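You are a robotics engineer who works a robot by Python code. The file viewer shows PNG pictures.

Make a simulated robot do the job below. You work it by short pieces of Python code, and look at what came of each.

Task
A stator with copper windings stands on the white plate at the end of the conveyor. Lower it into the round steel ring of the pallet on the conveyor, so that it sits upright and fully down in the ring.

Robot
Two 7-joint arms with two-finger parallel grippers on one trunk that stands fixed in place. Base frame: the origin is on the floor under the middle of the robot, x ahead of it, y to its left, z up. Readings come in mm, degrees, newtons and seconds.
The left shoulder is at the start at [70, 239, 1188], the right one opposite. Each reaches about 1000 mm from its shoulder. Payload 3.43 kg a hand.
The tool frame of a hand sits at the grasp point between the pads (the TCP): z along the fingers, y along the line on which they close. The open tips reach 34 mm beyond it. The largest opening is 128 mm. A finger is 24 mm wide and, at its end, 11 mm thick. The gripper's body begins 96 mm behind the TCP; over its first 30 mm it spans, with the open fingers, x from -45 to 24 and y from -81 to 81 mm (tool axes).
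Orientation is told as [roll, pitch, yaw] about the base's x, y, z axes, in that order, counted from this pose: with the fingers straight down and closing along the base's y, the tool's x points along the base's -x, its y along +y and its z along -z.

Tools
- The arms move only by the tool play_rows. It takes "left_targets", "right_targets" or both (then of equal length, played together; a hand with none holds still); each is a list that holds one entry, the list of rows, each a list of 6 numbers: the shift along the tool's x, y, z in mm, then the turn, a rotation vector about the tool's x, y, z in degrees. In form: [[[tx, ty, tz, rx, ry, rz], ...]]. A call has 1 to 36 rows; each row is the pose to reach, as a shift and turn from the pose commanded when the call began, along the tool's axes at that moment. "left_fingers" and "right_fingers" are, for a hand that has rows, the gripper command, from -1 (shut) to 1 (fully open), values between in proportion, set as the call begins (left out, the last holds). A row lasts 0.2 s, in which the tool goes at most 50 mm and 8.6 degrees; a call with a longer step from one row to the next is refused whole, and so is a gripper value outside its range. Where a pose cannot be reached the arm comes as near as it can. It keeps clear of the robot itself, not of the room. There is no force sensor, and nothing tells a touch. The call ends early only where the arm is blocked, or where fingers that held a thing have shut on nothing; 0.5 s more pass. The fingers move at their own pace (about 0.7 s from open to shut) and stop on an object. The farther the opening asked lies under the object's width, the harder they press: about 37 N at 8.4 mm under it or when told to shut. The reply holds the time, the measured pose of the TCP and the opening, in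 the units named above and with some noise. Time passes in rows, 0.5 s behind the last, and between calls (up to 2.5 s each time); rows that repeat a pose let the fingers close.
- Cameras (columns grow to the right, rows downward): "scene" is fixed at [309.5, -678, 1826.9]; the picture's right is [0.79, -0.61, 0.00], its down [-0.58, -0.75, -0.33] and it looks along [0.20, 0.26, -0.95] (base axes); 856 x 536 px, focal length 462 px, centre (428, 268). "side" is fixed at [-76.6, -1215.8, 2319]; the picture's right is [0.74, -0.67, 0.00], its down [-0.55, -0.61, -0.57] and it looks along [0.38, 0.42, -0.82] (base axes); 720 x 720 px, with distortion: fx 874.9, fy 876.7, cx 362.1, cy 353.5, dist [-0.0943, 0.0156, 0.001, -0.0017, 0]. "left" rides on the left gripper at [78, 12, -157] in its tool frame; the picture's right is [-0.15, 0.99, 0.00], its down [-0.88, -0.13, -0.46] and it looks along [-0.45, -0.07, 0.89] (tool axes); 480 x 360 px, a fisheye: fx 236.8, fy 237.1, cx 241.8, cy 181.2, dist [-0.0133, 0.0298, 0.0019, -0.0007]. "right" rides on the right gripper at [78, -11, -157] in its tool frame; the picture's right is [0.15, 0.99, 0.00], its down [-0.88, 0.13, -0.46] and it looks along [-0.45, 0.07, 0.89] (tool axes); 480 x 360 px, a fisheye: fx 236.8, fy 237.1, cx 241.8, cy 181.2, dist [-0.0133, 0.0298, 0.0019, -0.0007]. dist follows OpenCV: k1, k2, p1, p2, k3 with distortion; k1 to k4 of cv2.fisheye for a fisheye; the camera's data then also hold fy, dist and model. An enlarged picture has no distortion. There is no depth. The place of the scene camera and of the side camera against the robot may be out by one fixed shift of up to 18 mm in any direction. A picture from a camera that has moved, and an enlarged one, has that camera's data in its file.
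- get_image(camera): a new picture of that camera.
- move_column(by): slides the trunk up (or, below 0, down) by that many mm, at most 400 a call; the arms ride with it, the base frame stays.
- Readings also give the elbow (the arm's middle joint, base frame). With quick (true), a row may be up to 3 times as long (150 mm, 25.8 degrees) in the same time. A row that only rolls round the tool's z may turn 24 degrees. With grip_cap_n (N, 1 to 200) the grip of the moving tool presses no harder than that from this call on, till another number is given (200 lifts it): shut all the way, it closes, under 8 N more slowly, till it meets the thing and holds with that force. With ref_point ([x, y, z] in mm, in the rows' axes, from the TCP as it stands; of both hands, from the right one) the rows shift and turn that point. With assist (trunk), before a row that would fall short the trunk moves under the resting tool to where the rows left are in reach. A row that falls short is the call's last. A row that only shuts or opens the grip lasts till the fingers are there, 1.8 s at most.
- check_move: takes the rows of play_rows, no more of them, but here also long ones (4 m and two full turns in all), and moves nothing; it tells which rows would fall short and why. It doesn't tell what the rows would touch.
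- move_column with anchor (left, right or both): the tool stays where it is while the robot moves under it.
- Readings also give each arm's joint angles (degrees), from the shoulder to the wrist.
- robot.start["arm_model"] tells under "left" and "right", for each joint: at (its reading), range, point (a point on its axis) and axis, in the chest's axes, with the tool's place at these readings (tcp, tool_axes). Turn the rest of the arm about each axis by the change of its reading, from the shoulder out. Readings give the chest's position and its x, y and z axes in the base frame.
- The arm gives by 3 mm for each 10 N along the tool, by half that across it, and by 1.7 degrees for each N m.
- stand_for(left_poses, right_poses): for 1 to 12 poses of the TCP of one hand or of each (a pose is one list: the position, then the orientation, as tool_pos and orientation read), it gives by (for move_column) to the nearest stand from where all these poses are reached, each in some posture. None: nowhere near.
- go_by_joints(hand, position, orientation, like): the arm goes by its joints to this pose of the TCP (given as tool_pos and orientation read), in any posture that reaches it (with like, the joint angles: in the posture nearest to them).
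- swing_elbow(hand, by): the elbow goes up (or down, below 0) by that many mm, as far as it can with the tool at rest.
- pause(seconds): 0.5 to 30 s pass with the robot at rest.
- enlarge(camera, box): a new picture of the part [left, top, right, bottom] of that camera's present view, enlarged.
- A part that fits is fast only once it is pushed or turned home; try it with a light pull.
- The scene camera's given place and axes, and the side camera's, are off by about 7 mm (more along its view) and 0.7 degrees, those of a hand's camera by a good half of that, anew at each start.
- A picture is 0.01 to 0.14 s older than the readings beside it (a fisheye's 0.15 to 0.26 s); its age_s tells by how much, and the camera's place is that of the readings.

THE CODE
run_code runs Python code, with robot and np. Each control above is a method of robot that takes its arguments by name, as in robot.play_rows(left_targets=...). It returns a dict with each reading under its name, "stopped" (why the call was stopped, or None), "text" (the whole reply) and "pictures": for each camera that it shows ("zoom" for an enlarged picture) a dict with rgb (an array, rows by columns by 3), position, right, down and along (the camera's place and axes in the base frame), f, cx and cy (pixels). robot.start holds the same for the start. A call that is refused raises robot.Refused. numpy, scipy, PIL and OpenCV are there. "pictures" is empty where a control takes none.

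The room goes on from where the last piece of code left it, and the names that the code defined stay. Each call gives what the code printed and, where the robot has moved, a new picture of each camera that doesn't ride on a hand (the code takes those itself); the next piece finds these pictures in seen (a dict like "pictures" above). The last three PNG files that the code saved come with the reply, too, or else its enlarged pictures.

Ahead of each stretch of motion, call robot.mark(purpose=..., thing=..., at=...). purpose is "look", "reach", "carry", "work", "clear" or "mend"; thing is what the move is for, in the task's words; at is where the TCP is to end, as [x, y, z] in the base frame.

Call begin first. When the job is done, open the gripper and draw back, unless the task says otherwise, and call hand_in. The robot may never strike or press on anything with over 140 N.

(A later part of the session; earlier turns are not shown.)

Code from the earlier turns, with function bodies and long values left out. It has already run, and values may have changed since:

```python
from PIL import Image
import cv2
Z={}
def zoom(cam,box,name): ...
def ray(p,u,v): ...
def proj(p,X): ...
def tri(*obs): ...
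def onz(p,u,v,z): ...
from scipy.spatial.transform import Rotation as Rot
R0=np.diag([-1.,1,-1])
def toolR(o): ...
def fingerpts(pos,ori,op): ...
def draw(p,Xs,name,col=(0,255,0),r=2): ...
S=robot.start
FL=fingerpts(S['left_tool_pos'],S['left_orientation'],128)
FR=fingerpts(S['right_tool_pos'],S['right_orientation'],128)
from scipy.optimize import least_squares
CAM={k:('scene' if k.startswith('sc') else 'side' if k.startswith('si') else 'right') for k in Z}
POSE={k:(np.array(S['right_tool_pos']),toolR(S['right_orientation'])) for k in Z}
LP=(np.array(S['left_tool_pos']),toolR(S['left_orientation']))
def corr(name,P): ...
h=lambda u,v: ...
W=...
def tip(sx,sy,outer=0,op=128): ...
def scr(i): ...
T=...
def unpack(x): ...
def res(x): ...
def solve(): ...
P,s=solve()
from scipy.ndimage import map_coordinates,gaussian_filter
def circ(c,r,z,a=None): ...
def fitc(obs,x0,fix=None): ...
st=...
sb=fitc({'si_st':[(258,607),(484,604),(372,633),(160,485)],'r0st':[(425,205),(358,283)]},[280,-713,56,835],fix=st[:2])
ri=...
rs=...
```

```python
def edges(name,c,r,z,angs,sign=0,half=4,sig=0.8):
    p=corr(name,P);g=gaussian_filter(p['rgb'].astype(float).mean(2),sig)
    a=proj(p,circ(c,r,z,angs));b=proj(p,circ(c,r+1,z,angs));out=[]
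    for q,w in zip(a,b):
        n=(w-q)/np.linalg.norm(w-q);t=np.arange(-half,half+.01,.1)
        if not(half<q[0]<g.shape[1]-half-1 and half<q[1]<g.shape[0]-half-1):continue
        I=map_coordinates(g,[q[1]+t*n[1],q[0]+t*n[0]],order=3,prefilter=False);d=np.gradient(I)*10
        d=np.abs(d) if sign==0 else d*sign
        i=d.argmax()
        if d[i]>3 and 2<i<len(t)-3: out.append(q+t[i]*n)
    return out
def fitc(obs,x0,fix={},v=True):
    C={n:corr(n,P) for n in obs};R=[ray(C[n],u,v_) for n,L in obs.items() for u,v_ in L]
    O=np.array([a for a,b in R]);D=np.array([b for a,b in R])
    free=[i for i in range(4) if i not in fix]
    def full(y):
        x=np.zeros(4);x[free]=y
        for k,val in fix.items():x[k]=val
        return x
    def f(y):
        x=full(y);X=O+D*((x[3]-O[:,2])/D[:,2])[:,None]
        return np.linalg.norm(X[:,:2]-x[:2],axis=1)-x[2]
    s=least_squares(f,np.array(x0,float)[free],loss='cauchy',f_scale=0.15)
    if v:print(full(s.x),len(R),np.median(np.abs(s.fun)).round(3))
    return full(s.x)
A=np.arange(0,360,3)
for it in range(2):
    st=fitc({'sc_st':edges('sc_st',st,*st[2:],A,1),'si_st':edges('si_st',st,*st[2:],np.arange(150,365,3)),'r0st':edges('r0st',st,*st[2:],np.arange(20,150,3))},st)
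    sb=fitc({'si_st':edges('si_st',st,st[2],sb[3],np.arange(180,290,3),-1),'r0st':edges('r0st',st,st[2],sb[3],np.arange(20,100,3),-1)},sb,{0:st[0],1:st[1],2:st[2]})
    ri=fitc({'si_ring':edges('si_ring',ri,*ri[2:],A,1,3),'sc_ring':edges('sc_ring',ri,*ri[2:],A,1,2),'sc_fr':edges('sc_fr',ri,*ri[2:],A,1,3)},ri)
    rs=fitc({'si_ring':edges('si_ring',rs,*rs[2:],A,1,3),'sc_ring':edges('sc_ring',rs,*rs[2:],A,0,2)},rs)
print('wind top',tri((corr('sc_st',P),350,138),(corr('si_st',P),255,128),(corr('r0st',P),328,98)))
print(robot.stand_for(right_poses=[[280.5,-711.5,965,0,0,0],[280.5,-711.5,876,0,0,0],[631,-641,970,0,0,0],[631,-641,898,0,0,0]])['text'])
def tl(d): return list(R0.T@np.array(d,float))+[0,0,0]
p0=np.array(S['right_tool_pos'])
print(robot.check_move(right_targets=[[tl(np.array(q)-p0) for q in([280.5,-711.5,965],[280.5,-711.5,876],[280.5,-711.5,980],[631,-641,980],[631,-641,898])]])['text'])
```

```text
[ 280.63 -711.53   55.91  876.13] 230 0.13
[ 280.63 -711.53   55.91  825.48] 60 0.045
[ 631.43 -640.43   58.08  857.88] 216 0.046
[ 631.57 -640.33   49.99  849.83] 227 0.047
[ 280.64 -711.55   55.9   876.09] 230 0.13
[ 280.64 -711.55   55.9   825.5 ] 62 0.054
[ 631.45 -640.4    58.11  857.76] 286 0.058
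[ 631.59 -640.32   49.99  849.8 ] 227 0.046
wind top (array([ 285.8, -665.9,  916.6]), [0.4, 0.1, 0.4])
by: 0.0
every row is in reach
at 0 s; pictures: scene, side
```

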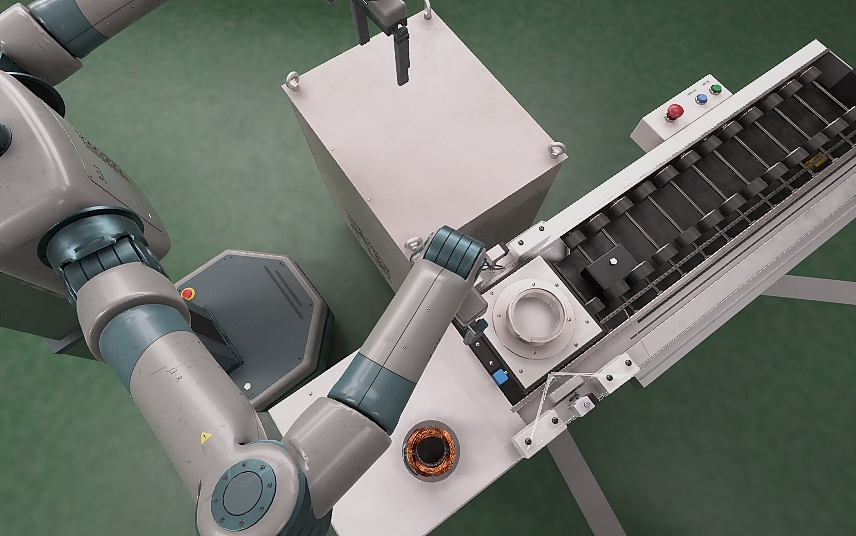

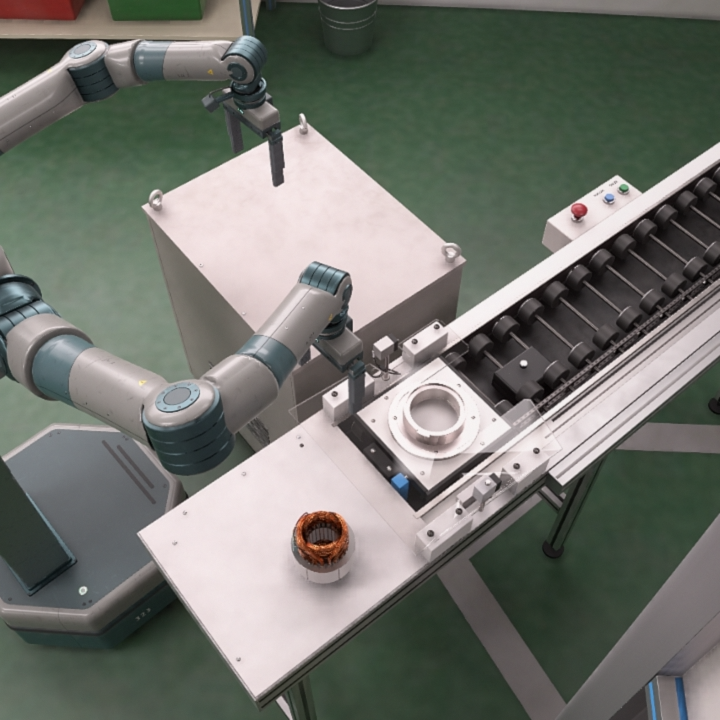

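```python
from scipy.special import comb
cur={'p':np.array(S['right_tool_pos'],float),'R':toolR(S['right_orientation'])}
def show(r):
    print({k:r[k] for k in('stopped','t','right_tool_pos','right_orientation','right_opening','right_joint angles','right_elbow','chest position') if k in r})
def bez(ctrl,n):
    C=np.array(ctrl,float);m=len(C)-1;t=np.linspace(0,1,500)
    B=sum(comb(m,i)*((1-t)**(m-i)*t**i)[:,None]*C[i] for i in range(m+1))
    L=np.r_[0,np.cumsum(np.linalg.norm(np.diff(B,axis=0),axis=1))]
    s_=(1-np.cos(np.pi*np.arange(1,n+1)/n))/2
    return np.stack([np.interp(s_*L[-1],L,B[:,k]) for k in range(3)],1),s_
def go(ctrl,n,ori=None,dry=False,**kw):
    global last
    X,s_=bez([cur['p']]+list(ctrl),n)
    R1=cur['R'] if ori is None else toolR(ori)
    rv=Rot.from_matrix(cur['R'].T@R1).as_rotvec(degrees=True)
    rows=[[float(a) for a in np.r_[cur['R'].T@(x-cur['p']),rv*k]] for x,k in zip(X,s_)]
    if dry: print(X);return rows
    last=robot.play_rows(right_targets=[rows],**kw)
    cur['p']=X[-1];cur['R']=R1;show(last);return last
def snap(cam,box,name):
    r=robot.enlarge(camera=cam,box=box) if box else robot.get_image(camera=cam)
    p=r['pictures']['zoom' if box else cam];Z[name]=p;CAM[name]=cam
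    POSE[name]=(np.array(last['right_tool_pos']),toolR(last['right_orientation']))
    Image.fromarray(p['rgb']).save(name+'.png');return corr(name,P)
robot.mark(purpose='reach',thing='stator',at=[280.6,-711.5,945])
go([[300,-692,1025],[280.6,-711.5,1015],[280.6,-711.5,945]],11,ori=[0,0,0])
F=fingerpts(last['right_tool_pos'],last['right_orientation'],128)
draw(snap('right',[120,40,380,300],'r1'),np.r_[F,circ(st,*st[2:])],'r1',r=1)
draw(snap('side',[255,455,395,595],'si1'),np.r_[F,circ(st,*st[2:])],'si1',r=1)
draw(snap('scene',[490,272,580,362],'sc_ring2'),np.r_[circ(ri,*ri[2:])[::5]],'sc_ring2',r=1)
```

```text
{'stopped': None, 't': 3.5, 'right_tool_pos': [280.4, -710.1, 945.5], 'right_orientation': [0.1, 0.1, 0.0], 'right_opening': 128.0, 'right_joint angles': [33.8, 117.6, -62.0, 107.3, 106.8, -60.8, -8.4], 'right_elbow': [-14.4, -633.6, 1338.1], 'chest position': [3.5, -4.4, 1187.6]}
at 3 s; pictures: scene, side, r1.png, si1.png, sc_ring2.png
```

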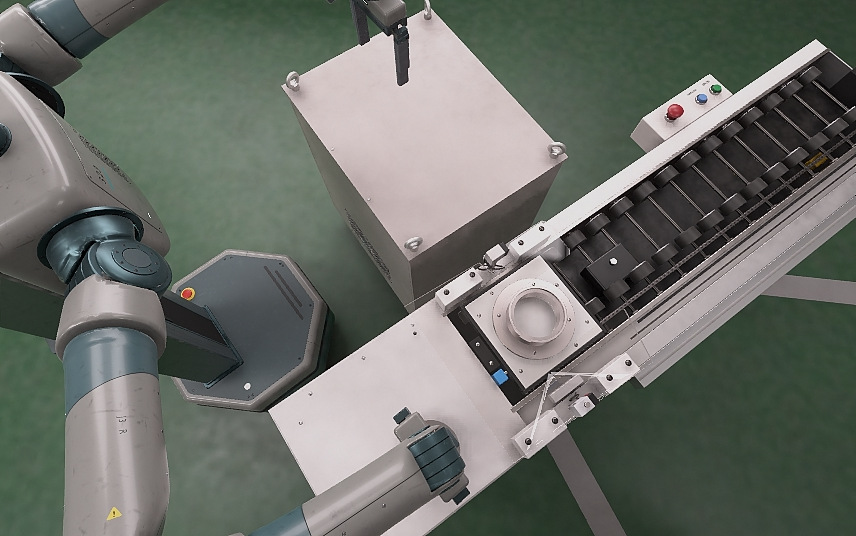

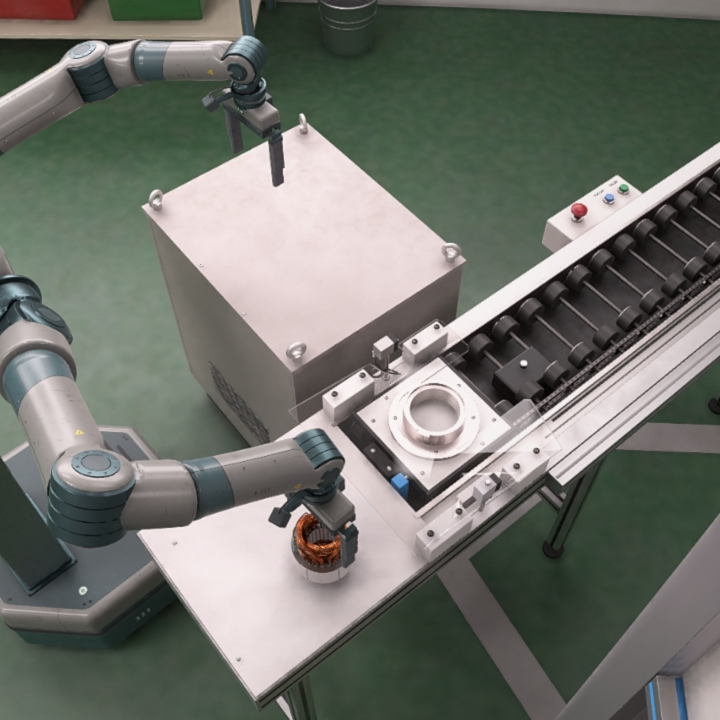

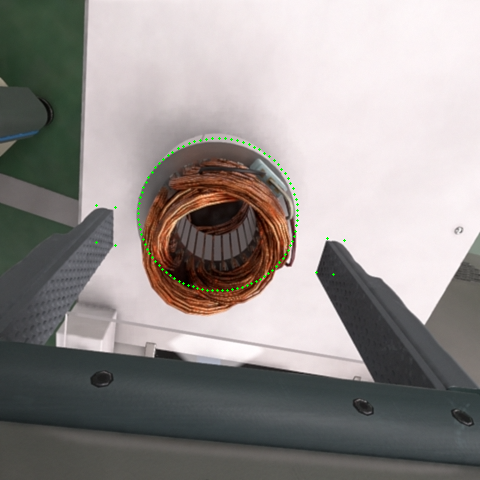

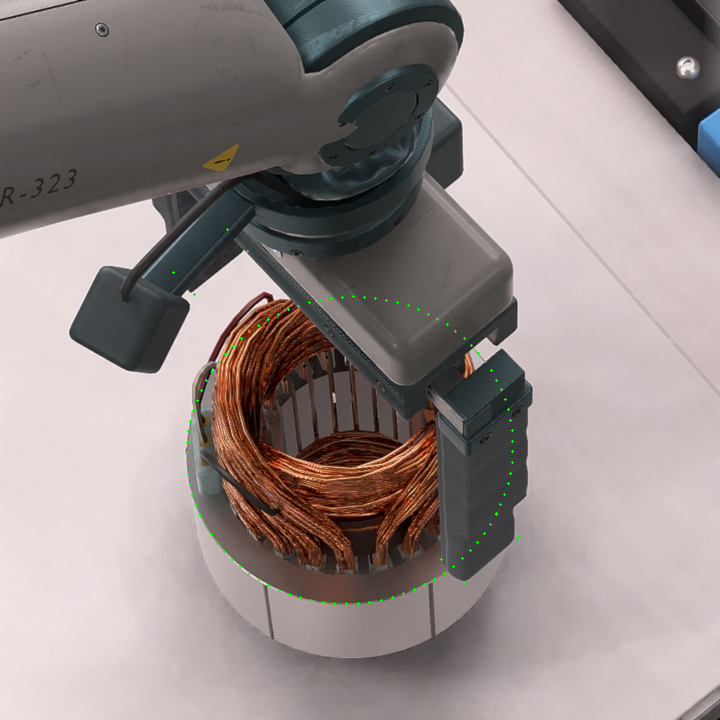

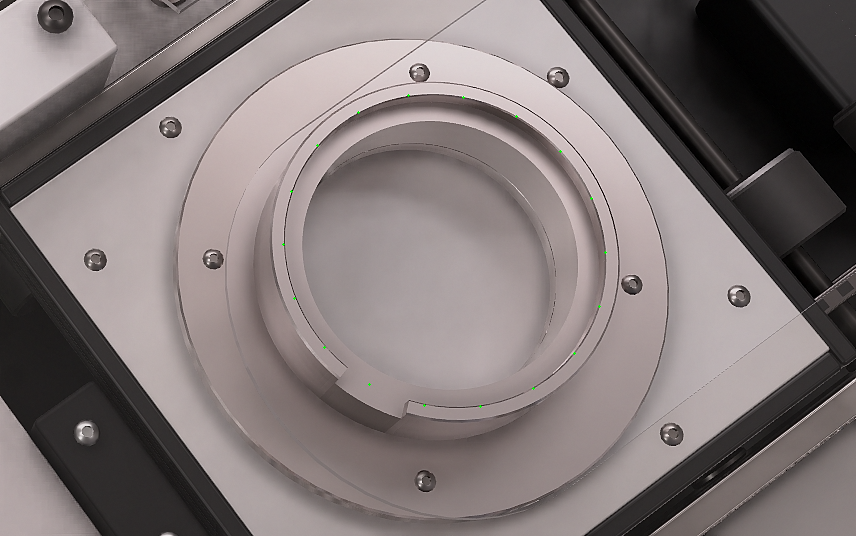

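```python
p=snap('right',[175,95,305,225],'r1z')
s1=st.copy();s1[0]+=2
for it in range(3):
    s1=fitc({'r1z':edges('r1z',s1,*s1[2:],np.arange(95,275,2),1,5 if it==0 else 3)},s1,{2:55.9})
fitc({'r1z':edges('r1z',s1,*s1[2:],np.arange(95,275,2),1,3)},s1,{2:55.9,3:876})
draw(p,circ(s1,*s1[2:]),'r1z',r=1)
p=snap('right',[140,110,350,300],'r1f')
o,Rt=POSE['r1f']
X=np.array([o+Rt@f(P['g']) for f in(tip(1,1),tip(-1,1),tip(1,-1),tip(-1,-1),scr(1),scr(2))])
print(proj(p,X))
draw(p,X,'r1f',r=1)
p=snap('side',[300,480,400,580],'si1f')
X=np.array([o+Rt@f(P['g']) for f in(tip(1,-1),tip(1,-1,1),tip(-1,-1,1),scr(0),scr(1))])
print(proj(p,X));draw(p,X,'si1f',r=1)
```

```text
[ 282.59 -712.71   55.9   876.65] 89 0.058
[ 282.58 -712.71   55.9   876.64] 90 0.053
[ 282.58 -712.71   55.9   876.63] 90 0.046
[ 282.6  -712.71   55.9   876.  ] 90 0.068
[[374.11 145.26]
 [360.93 187.01]
 [ 88.61 104.37]
 [ 88.   149.87]
 [ 74.44 327.99]
 [427.49 366.09]]
[[297.98 601.75]
 [329.29 635.27]
 [397.69 576.44]
 [212.53 359.3 ]
 [140.8  283.63]]
at 3 s; pictures: r1z.png, r1f.png, si1f.png
```

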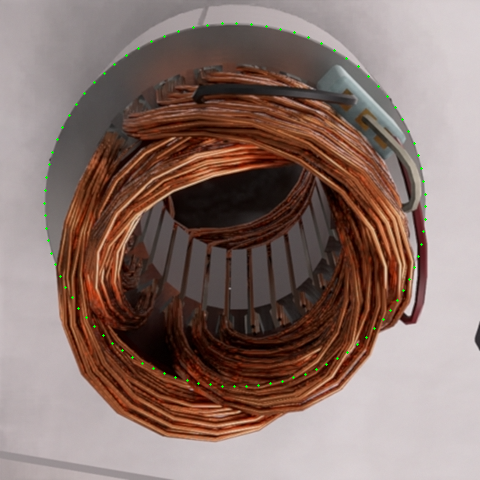

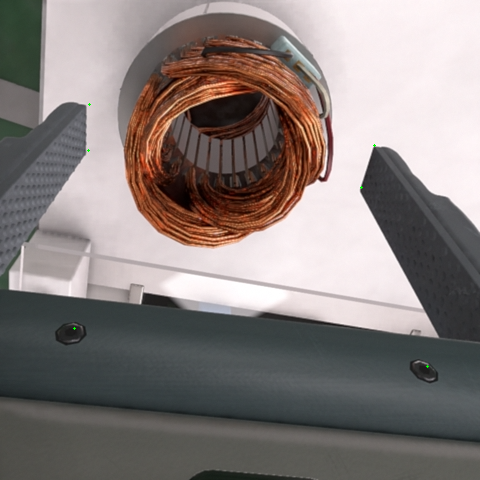

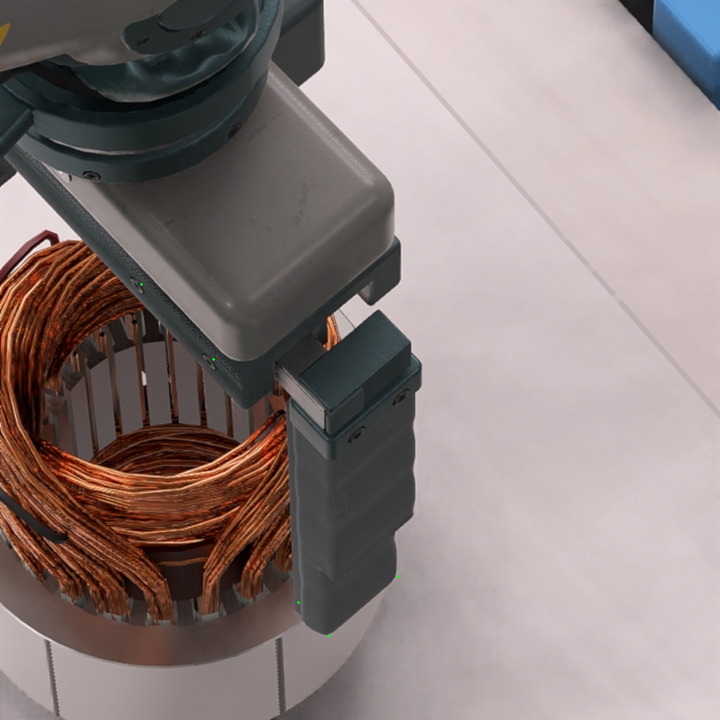

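```python
robot.mark(purpose='reach',thing='stator',at=[282,-712.5,877])
go([[282,-713.2,920],[282,-713.2,877]],6)
if last['stopped'] is None and abs(last['right_tool_pos'][2]-877)<3:
    last=robot.play_rows(right_targets=[[[0]*6]],right_fingers=-1);show(last)
p=snap('right',[150,80,350,280],'r2')
draw(p,circ(s1,*s1[2:]),'r2',r=1)
p=snap('side',[272,495,372,595],'si2')
draw(p,np.r_[circ(st,*st[2:]),circ(sb,*sb[2:])],'si2',r=1)
```

```text
{'stopped': None, 't': 5.1, 'right_tool_pos': [282.2, -710.8, 879.5], 'right_orientation': [0.2, 0.1, 0.0], 'right_opening': 128.0, 'right_joint angles': [31.9, 112.6, -67.4, 105.8, 102.3, -53.8, -6.4], 'right_elbow': [3.1, -646.9, 1310.8], 'chest position': [3.7, -4.5, 1187.6]}
{'stopped': None, 't': 6.2, 'right_tool_pos': [282.3, -710.5, 879.1], 'right_orientation': [0.0, 0.1, 0.1], 'right_opening': 110.9, 'right_joint angles': [31.8, 112.6, -67.4, 106.0, 101.9, -53.7, -6.1], 'right_elbow': [9.3, -647.3, 1310.9], 'chest position': [3.7, -4.7, 1187.5]}
at 6 s; pictures: scene, side, r2.png, si2.png
```

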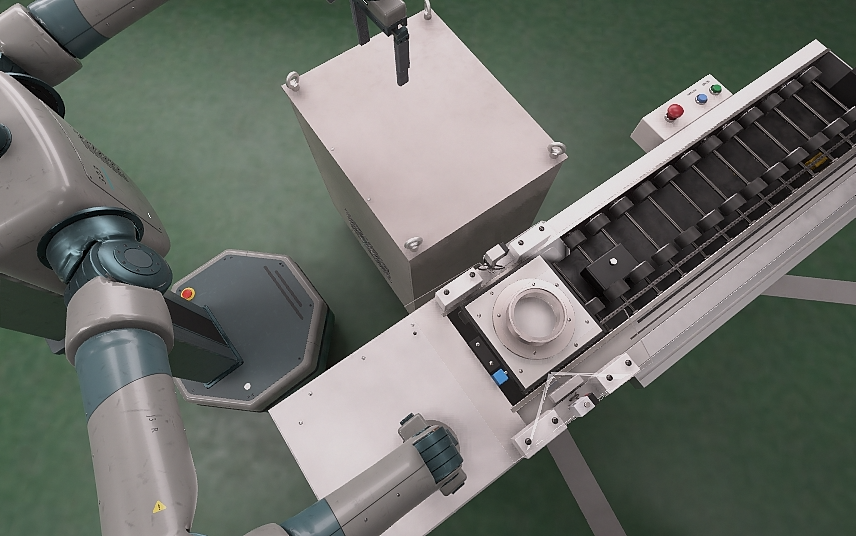

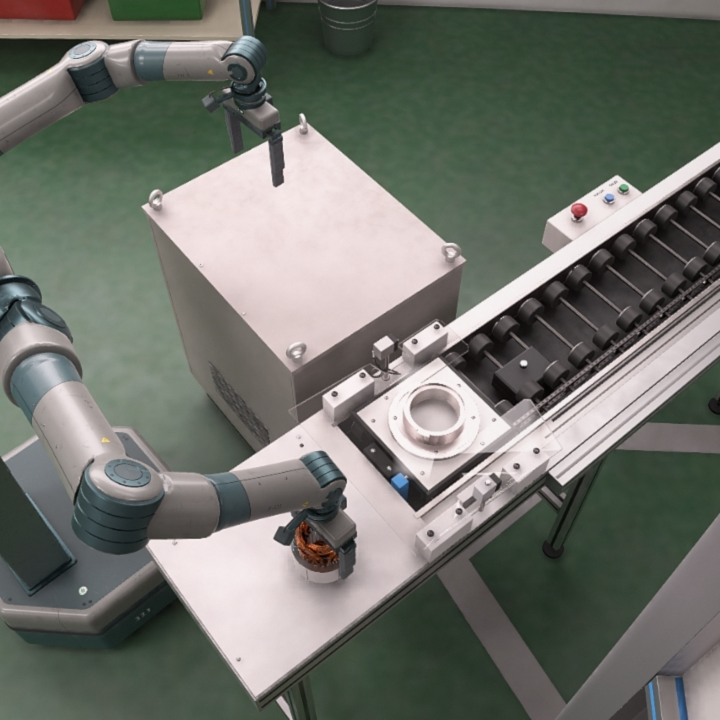

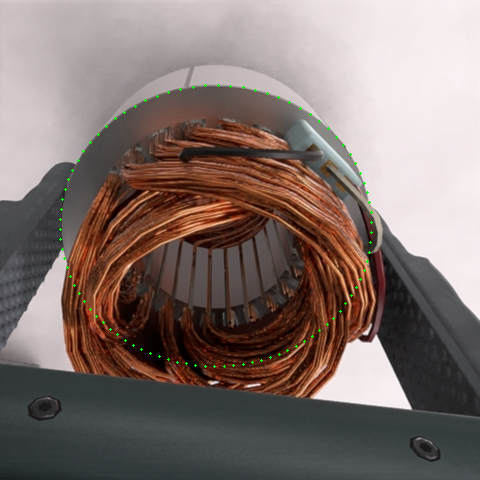

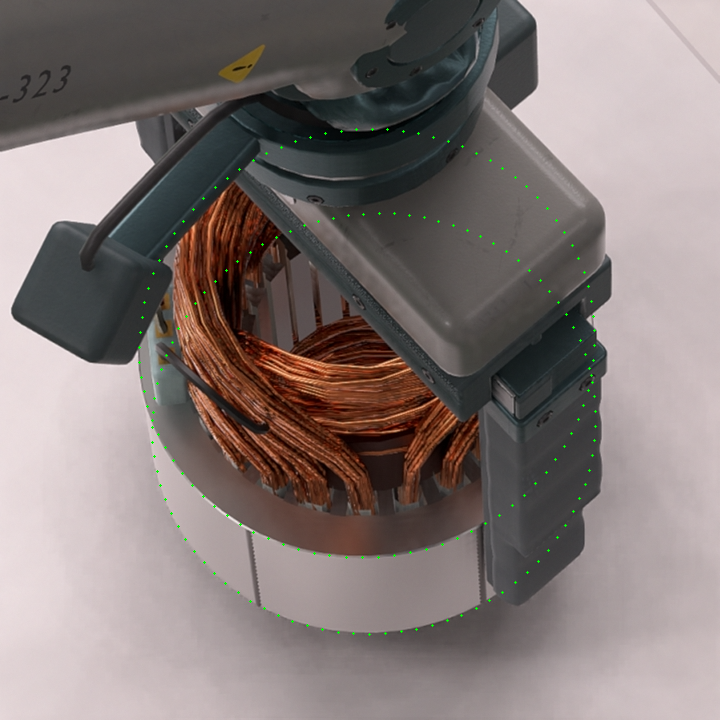

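```python
def inhand(name,guess):
    o,Rt=POSE[name]
    # fit in a levelled copy of the hand frame
    Q=R0@Rt.T;p=dict(Z[name]);p['position']=Q@(p['position']-o)
    for a in('right','down','along'):p[a]=Q@p[a]
    Z['_h']=p;CAM['_h']='right';POSE['_h']=(np.zeros(3),R0)
    c=np.array(guess,float)
    for hf in(6,3,3): c=fitc({'_h':edges('_h',c,*c[2:],np.arange(112,250,2),1,hf)},c,{2:55.9},v=False)
    return c
h0=inhand('r2',[0,-2,55.9,-3]);print(h0)
robot.mark(purpose='carry',thing='stator',at=[290,-711,965])
go([[282,-713.2,930],[290,-711.5,968]],7)
p=snap('right',[150,80,350,280],'r3')
h1=inhand('r3',h0);print(h1)
p=snap('side',[262,455,382,575],'si3')
```

```text
[ 0.3  -2.26 55.9  -3.56]
{'stopped': None, 't': 8.8, 'right_tool_pos': [289.0, -709.0, 966.8], 'right_orientation': [0.2, 0.0, 0.0], 'right_opening': 110.9, 'right_joint angles': [33.7, 118.5, -58.4, 107.1, 108.1, -64.0, -8.2], 'right_elbow': [-14.6, -631.1, 1347.2], 'chest position': [4.2, -5.4, 1185.8]}
[-0.61 -2.43 55.9  -1.3 ]
at 9 s; pictures: scene, side, r3.png, si3.png
```

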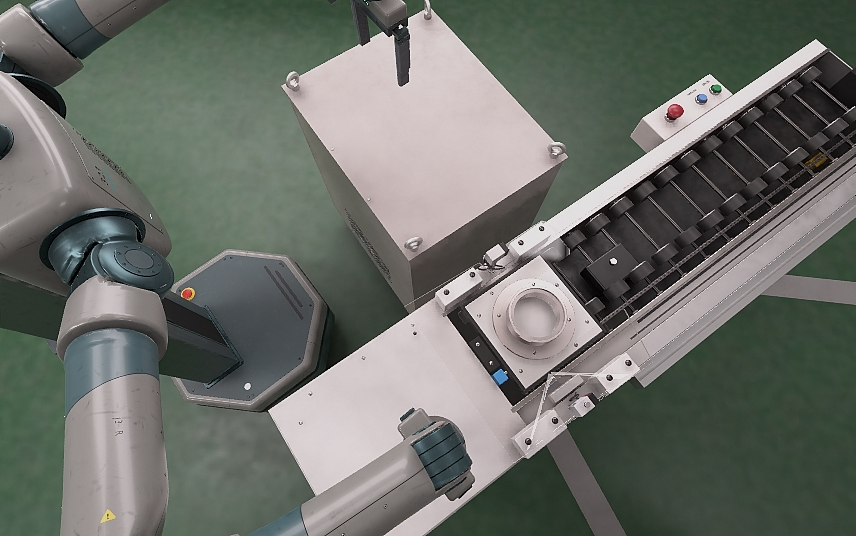

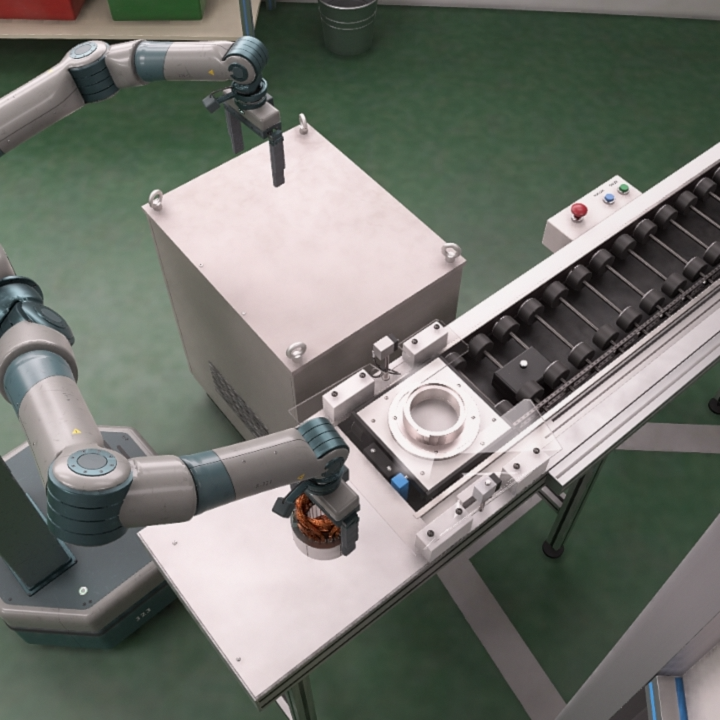

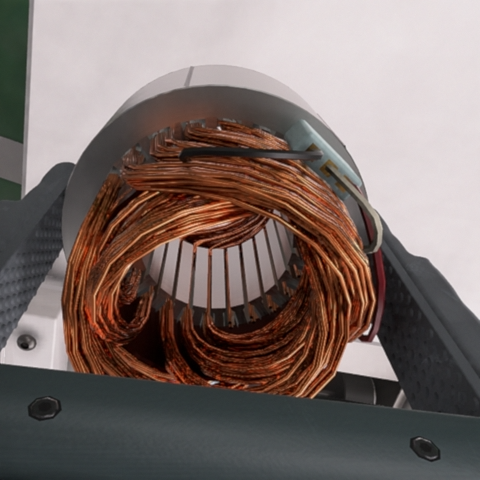

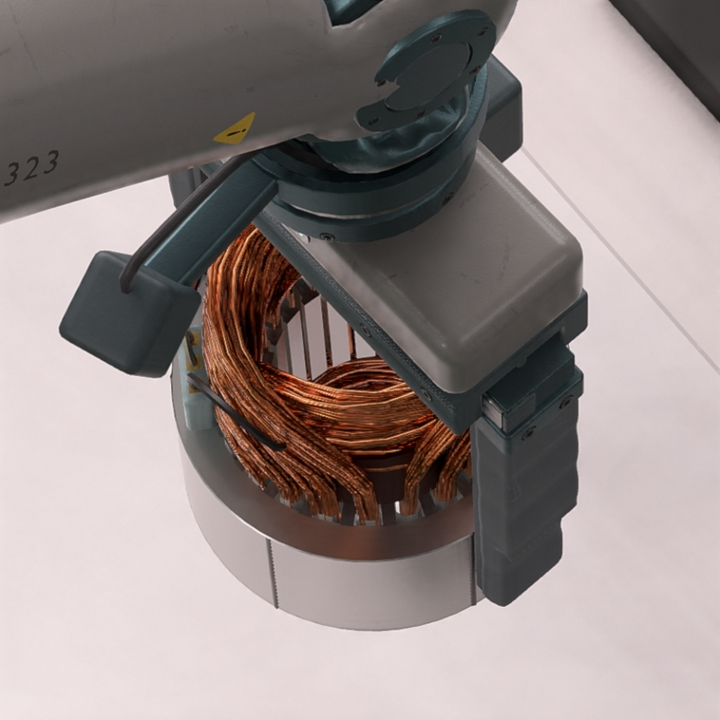

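```python
robot.mark(purpose='carry',thing='stator',at=[632,-639,978])
go([[310,-707.5,1030],[625,-642.5,1035],[632.5,-641,980]],16)
p=snap('right',[150,80,350,280],'r4')
print(inhand('r4',h0))
draw(p,np.r_[circ(ri,*ri[2:]),np.array([P['W'][k] for k in('A','A2','D','H','I','J','K')])],'r4',r=1)
p=snap('side',[368,335,498,465],'si4')
p=snap('scene',[485,255,605,375],'sc4')
```

```text
{'stopped': None, 't': 13.5, 'right_tool_pos': [630.5, -639.3, 982.5], 'right_orientation': [0.1, 0.1, 0.1], 'right_opening': 110.8, 'right_joint angles': [71.2, 59.9, -48.8, 65.5, 70.2, -107.8, -1.1], 'right_elbow': [299.0, -599.9, 1131.7], 'chest position': [8.1, -6.1, 1187.8]}
[ 0.95 -1.35 55.9  -1.42]
at 14 s; pictures: scene, side, r4.png, si4.png, sc4.png
```

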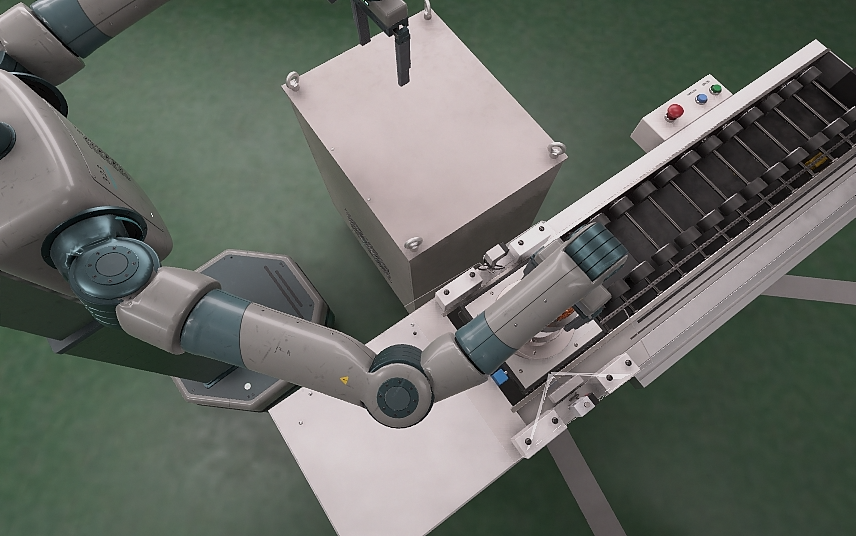

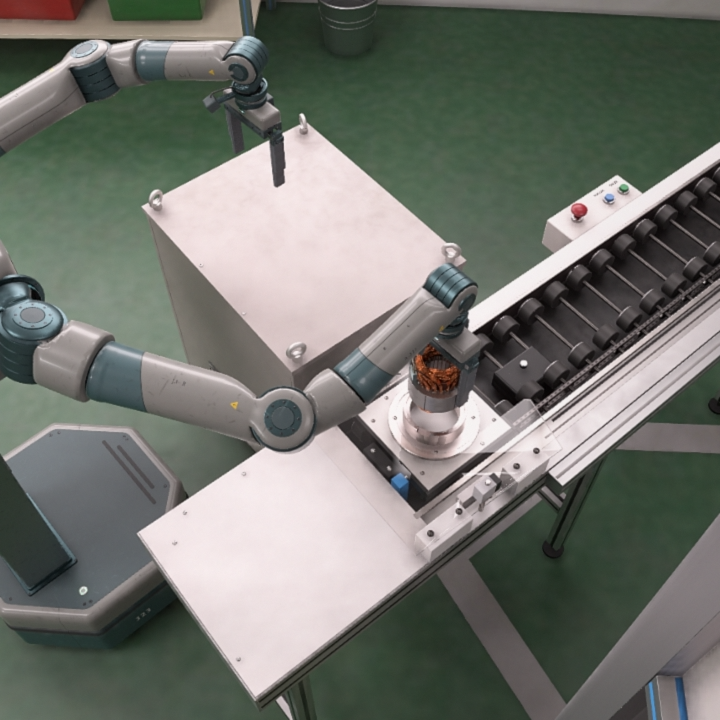

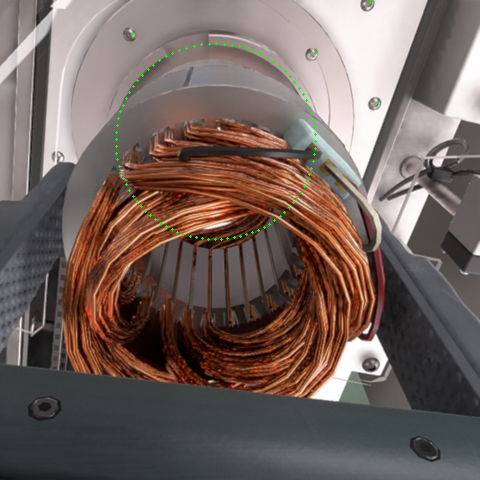

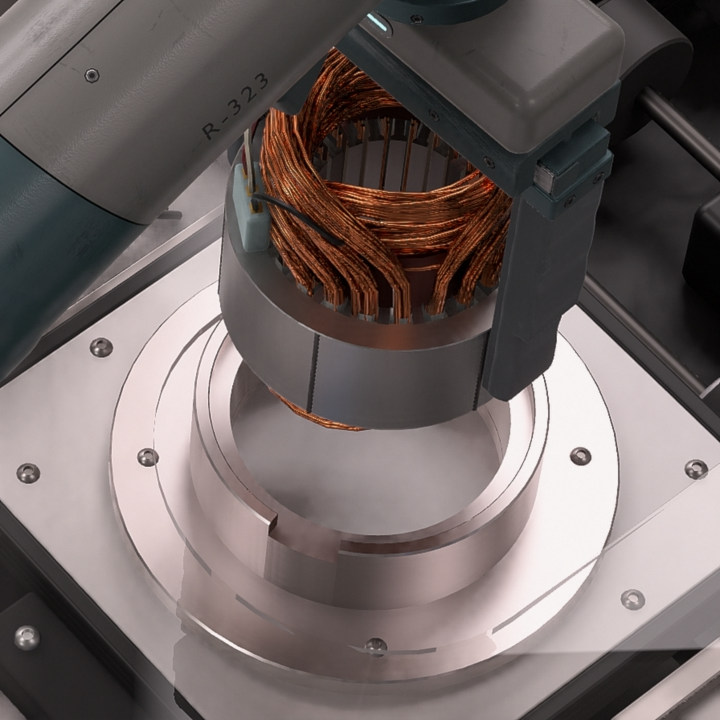

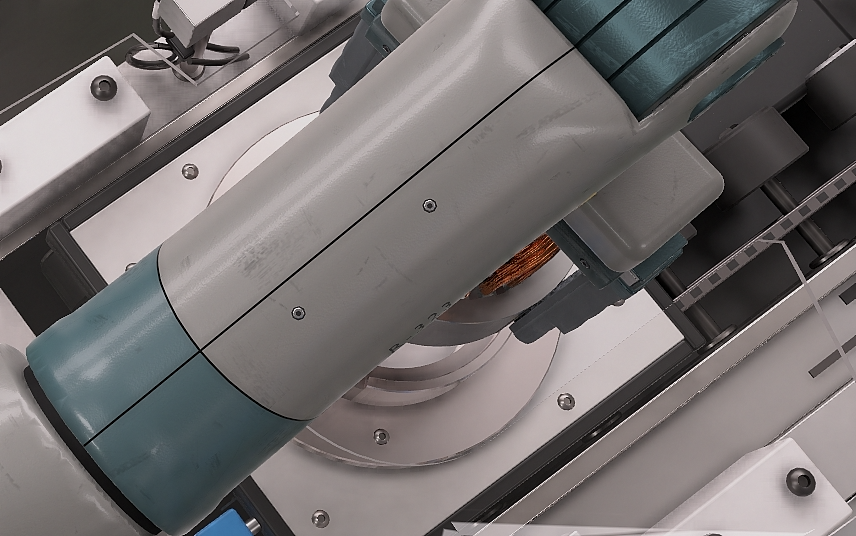

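```python
p=snap('right',[150,80,350,280],'r4b')
g=lambda n:cv2.cvtColor(Z[n]['rgb'],cv2.COLOR_RGB2GRAY)
pt=np.array([[185,156],[315,157],[345,185],[300,125],[190,75],[378,245],[370,338],[210,305],[160,285],[250,305],[125,320],[130,165],[190,130],[44,408],[425,449],[220,380]],np.float32)
for n in('r3','r4','r4b'):
    q,ok,e=cv2.calcOpticalFlowPyrLK(g('r2'),g(n),pt,None,winSize=(21,21),maxLevel=1);print(n,(q-pt).T)
a=np.hstack([cv2.resize(Z[n]['rgb'][40:280,140:400],None,fx=2.5,fy=2.5,interpolation=cv2.INTER_CUBIC) for n in('r2','r4b')]);Image.fromarray(a).save('cmp.png')
p=snap('right',[180,80,310,210],'r4z')
draw(p,np.r_[circ(ri,*ri[2:]),np.array([P['W'][k] for k in('A','A2','D','H','I','J','K')])],'r4z',r=1)
p=snap('side',[390,355,480,445],'si4z')
c=np.array(last['right_tool_pos'])+[0,-1.5,-3.3]
draw(p,np.r_[circ(c,55.9,c[2]),circ(c,55.9,c[2]-50.6),circ(ri,*ri[2:])],'si4z',r=1)
```

```text
r3 [[ -0.41   0.53   0.66   2.83   0.71  -0.07  -0.14  -0.11  -0.68   0.48   0.22   0.65  -0.13   0.4   -0.05  -0.32]
 [  0.04  -0.25   0.53   2.71 -28.38  -0.14   0.45   0.99   1.78   0.76   0.12   1.17  -0.08  -0.16  -0.18  -0.02]]
r4 [[-0.76 -0.99 -5.07 -3.54  1.62 -0.89 -0.35  0.4  -4.42  0.27  0.33 -1.22 -0.88 -0.03  0.32 -3.13]
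 [-0.24 -0.37 -5.04 -2.78 -5.78 -1.15 -1.27  0.46 17.59 -0.14  0.09  0.12  0.21 -0.09 -0.16 -1.14]]
r4b [[ -0.73  -1.3  -10.42  -5.54   1.59  -0.92  -0.33   0.41  -4.75   0.29   0.35  -1.22  -0.86  -0.07   0.31  -3.  ]
 [ -0.24  -0.13 -10.33  -4.5   -5.99  -1.06  -1.33   0.63  19.54  -0.08   0.04   0.09   0.26  -0.06  -0.12  -1.15]]
at 14 s; pictures: cmp.png, r4z.png, si4z.png
```

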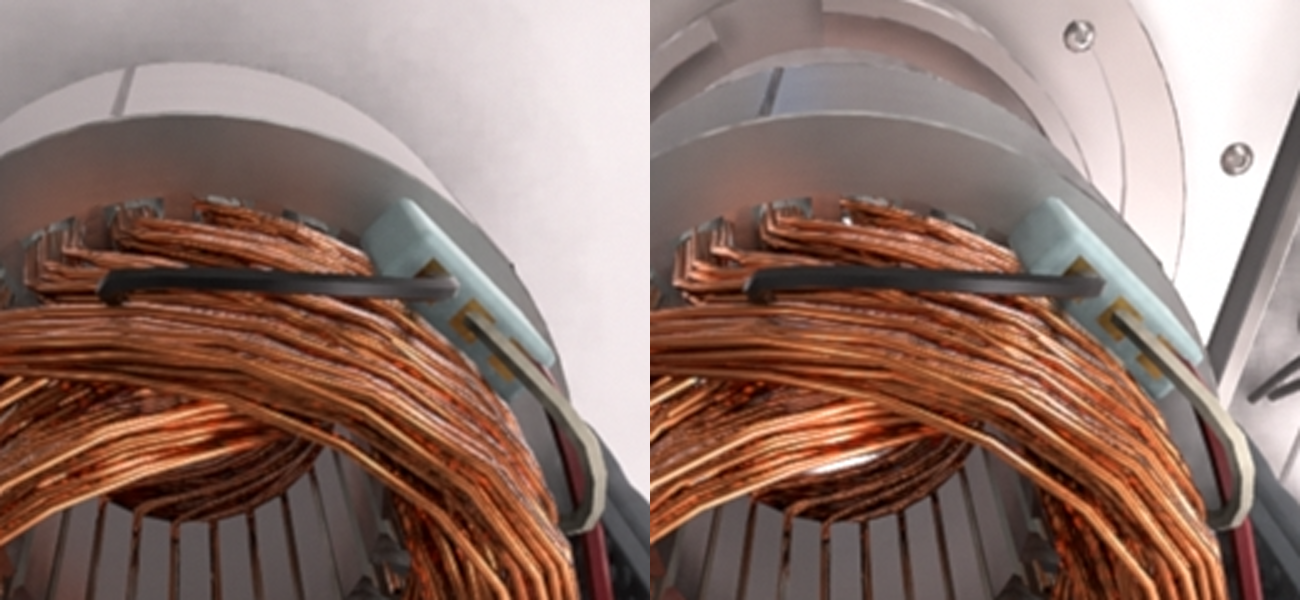

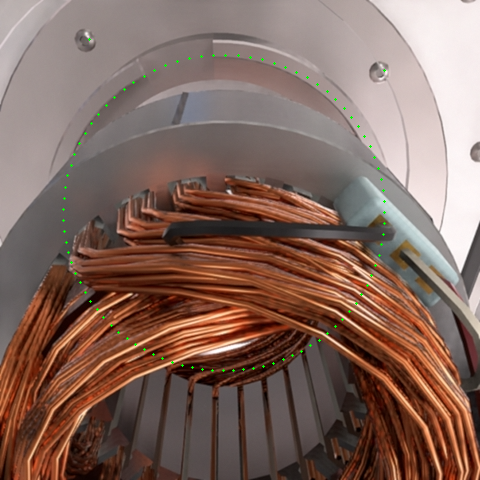

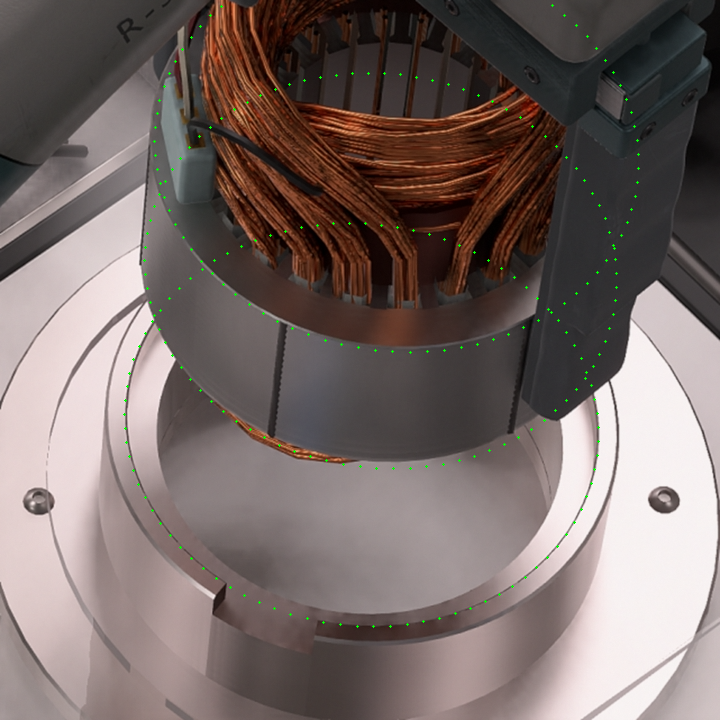

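```python
ro=fitc({'si_ring':edges('si_ring',ri,62.7,857.8,A,0,3),'sc_ring2':edges('sc_ring2',ri,62.7,857.8,A,0,3)},[*ri[:2],62.7,857.8])
tcp=np.array(last['right_tool_pos'])
print('side')
t=np.r_[tcp[:2],55.9,tcp[2]-3.2]
for hf in(8,4): t=fitc({'si4z':edges('si4z',t,*t[2:],np.arange(150,250,2),0,hf)},t,{2:55.9,3:t[3]})
b=t.copy();b[3]-=50.6
for hf in(8,4): b=fitc({'si4z':edges('si4z',b,*b[2:],np.r_[np.arange(135,180,2),np.arange(220,256,2)],1,hf)},b,{2:55.9,3:b[3]})
fitc({'si4z':edges('si4z',b,*b[2:],np.r_[np.arange(135,180,2),np.arange(220,256,2)],1,4),'sc4':edges('sc4',b,*b[2:],np.arange(215,258,1),1,4)},b,{2:55.9})
print('hand: stator',tcp[:2]+h0[:2])
p=corr('r4z',P)
for k,uv in{'H':(85,40),'D':(379,72)}.items(): print(k,onz(p,*uv,P['W'][k][2])-P['W'][k])
p=corr('r4b',P)
for k,uv in{'H':(129,35),'D':(311.5,54),'A':(374.5,103),'G':(58,157)}.items(): print(k,onz(p,*uv,P['W'][k][2])-P['W'][k])
fitc({'r4z':edges('r4z',ri[:2]+[0,-1],*ri[2:],np.r_[np.arange(115,180,2),np.arange(215,255,2)],0,4)},ri,{2:ri[2],3:ri[3]})
print(robot.check_move(right_targets=[[[0,0,40,0,0,0],[0,0,85,0,0,0]]])['text'])
draw(corr('sc4',P),np.r_[circ(t,*t[2:]),circ(b,*b[2:])],'sc4',r=1)
draw(corr('si4z',P),np.r_[circ(t,*t[2:]),circ(b,*b[2:])],'si4z',r=1)
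```

```text
[ 631.39 -640.46   62.27  858.17] 223 0.076
side
[ 630.84 -639.12   55.9   979.3 ] 49 0.035
[ 630.84 -639.12   55.9   979.3 ] 49 0.044
[ 630.95 -638.91   55.9   928.7 ] 40 0.041
[ 630.95 -638.91   55.9   928.7 ] 40 0.04
[ 631.   -638.89   55.9   928.65] 82 0.048
hand: stator [ 630.8  -641.56]
H [ 0.52 -1.45  0.  ]
D [ 1.01 -1.57  0.  ]
H [ 0.96 -1.64  0.  ]
D [ 0.96 -1.68  0.  ]
A [ 0.93 -1.67  0.  ]
G [ 0.72 -1.63  0.  ]
[ 632.21 -641.84   58.11  857.76] 49 0.033
every row is in reach
at 14 s; pictures: scene, side, sc4.png, si4z.png
```

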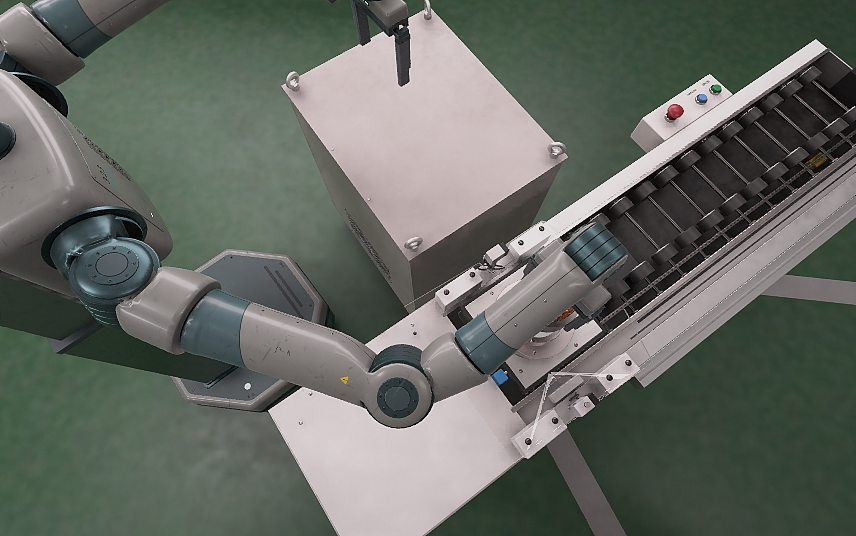

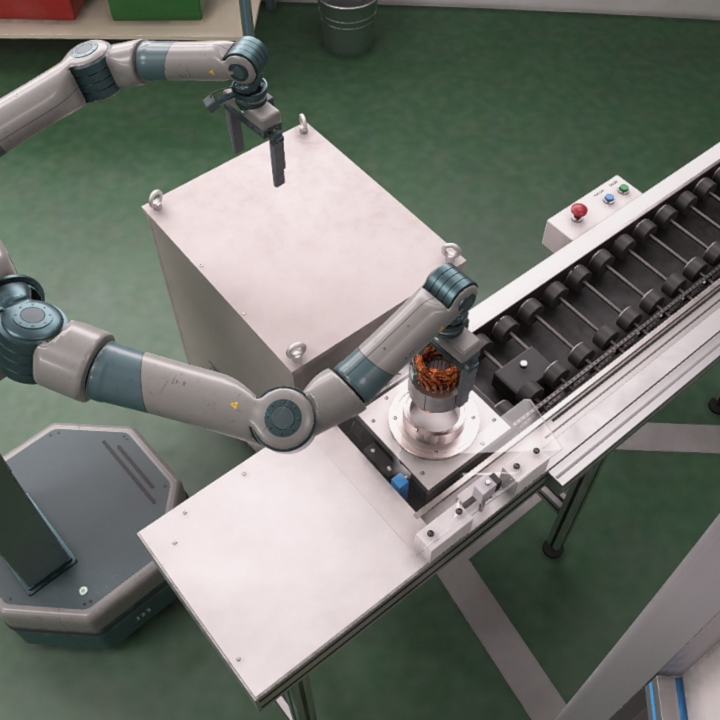

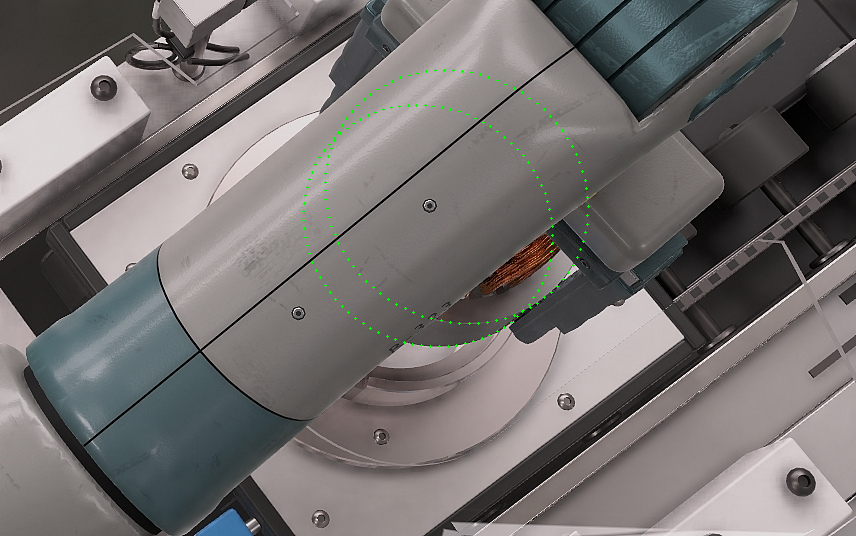

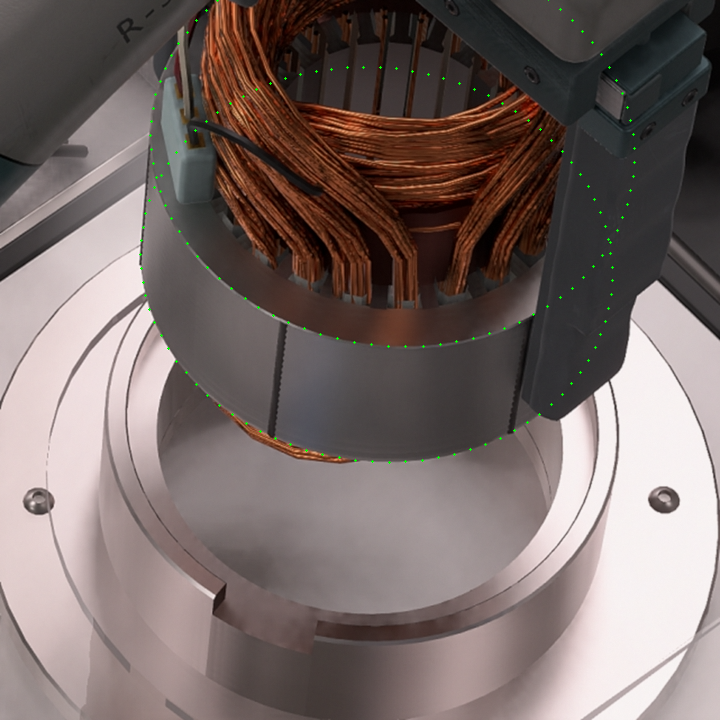

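```python
robot.mark(purpose='carry',thing='stator',at=[631.3,-640.5,918])
q=cur['p']+[0.7,-1.2,0]
go([q+[0,0,-15],q+[0,0,-30],q+[0,0,-64.5]],8)
def measure(tag):
    global t,b
    tcp=np.array(last['right_tool_pos'])
    ps=snap('side',[390,365,480,455],'si'+tag);pc=snap('scene',[495,275,585,365],'sc'+tag);pr=snap('right',[165,55,325,215],'r'+tag)
    t=np.r_[tcp[:2]+[.4,.3],55.9,tcp[2]-3.2]
    for hf in(6,4): t=fitc({'si'+tag:edges('si'+tag,t,*t[2:],np.arange(150,250,2),0,hf)},t,{2:55.9,3:t[3]},v=hf==4)
    b=t.copy();b[3]-=50.6
    b=fitc({'si'+tag:edges('si'+tag,b,*b[2:],np.arange(140,256,2),0,3)},b,{2:55.9,3:b[3]})
    print('hand: stator',tcp[:2]+h0[:2],'ring:')
    fitc({'r'+tag:edges('r'+tag,ro[:2]+[.8,-1.8],*ro[2:],np.r_[np.arange(135,180,2),np.arange(215,235,2)],0,4)},ro,{2:ro[2],3:ro[3]})
measure('5')
```

```text
{'stopped': None, 't': 15.5, 'right_tool_pos': [631.9, -642.9, 918.9], 'right_orientation': [0.1, 0.1, 0.0], 'right_opening': 110.8, 'right_joint angles': [64.6, 59.7, -48.5, 64.8, 70.0, -101.2, -1.6], 'right_elbow': [295.5, -595.9, 1105.8], 'chest position': [8.2, -6.3, 1187.8]}
[ 631.71 -641.7    55.9   915.7 ] 45 0.028
[ 631.67 -641.46   55.9   865.1 ] 58 0.039
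hand: stator [ 632.2  -645.16] ring:
[ 631.78 -641.76   62.27  858.17] 23 0.062
at 15 s; pictures: scene, side, si5.png, sc5.png, r5.png
```

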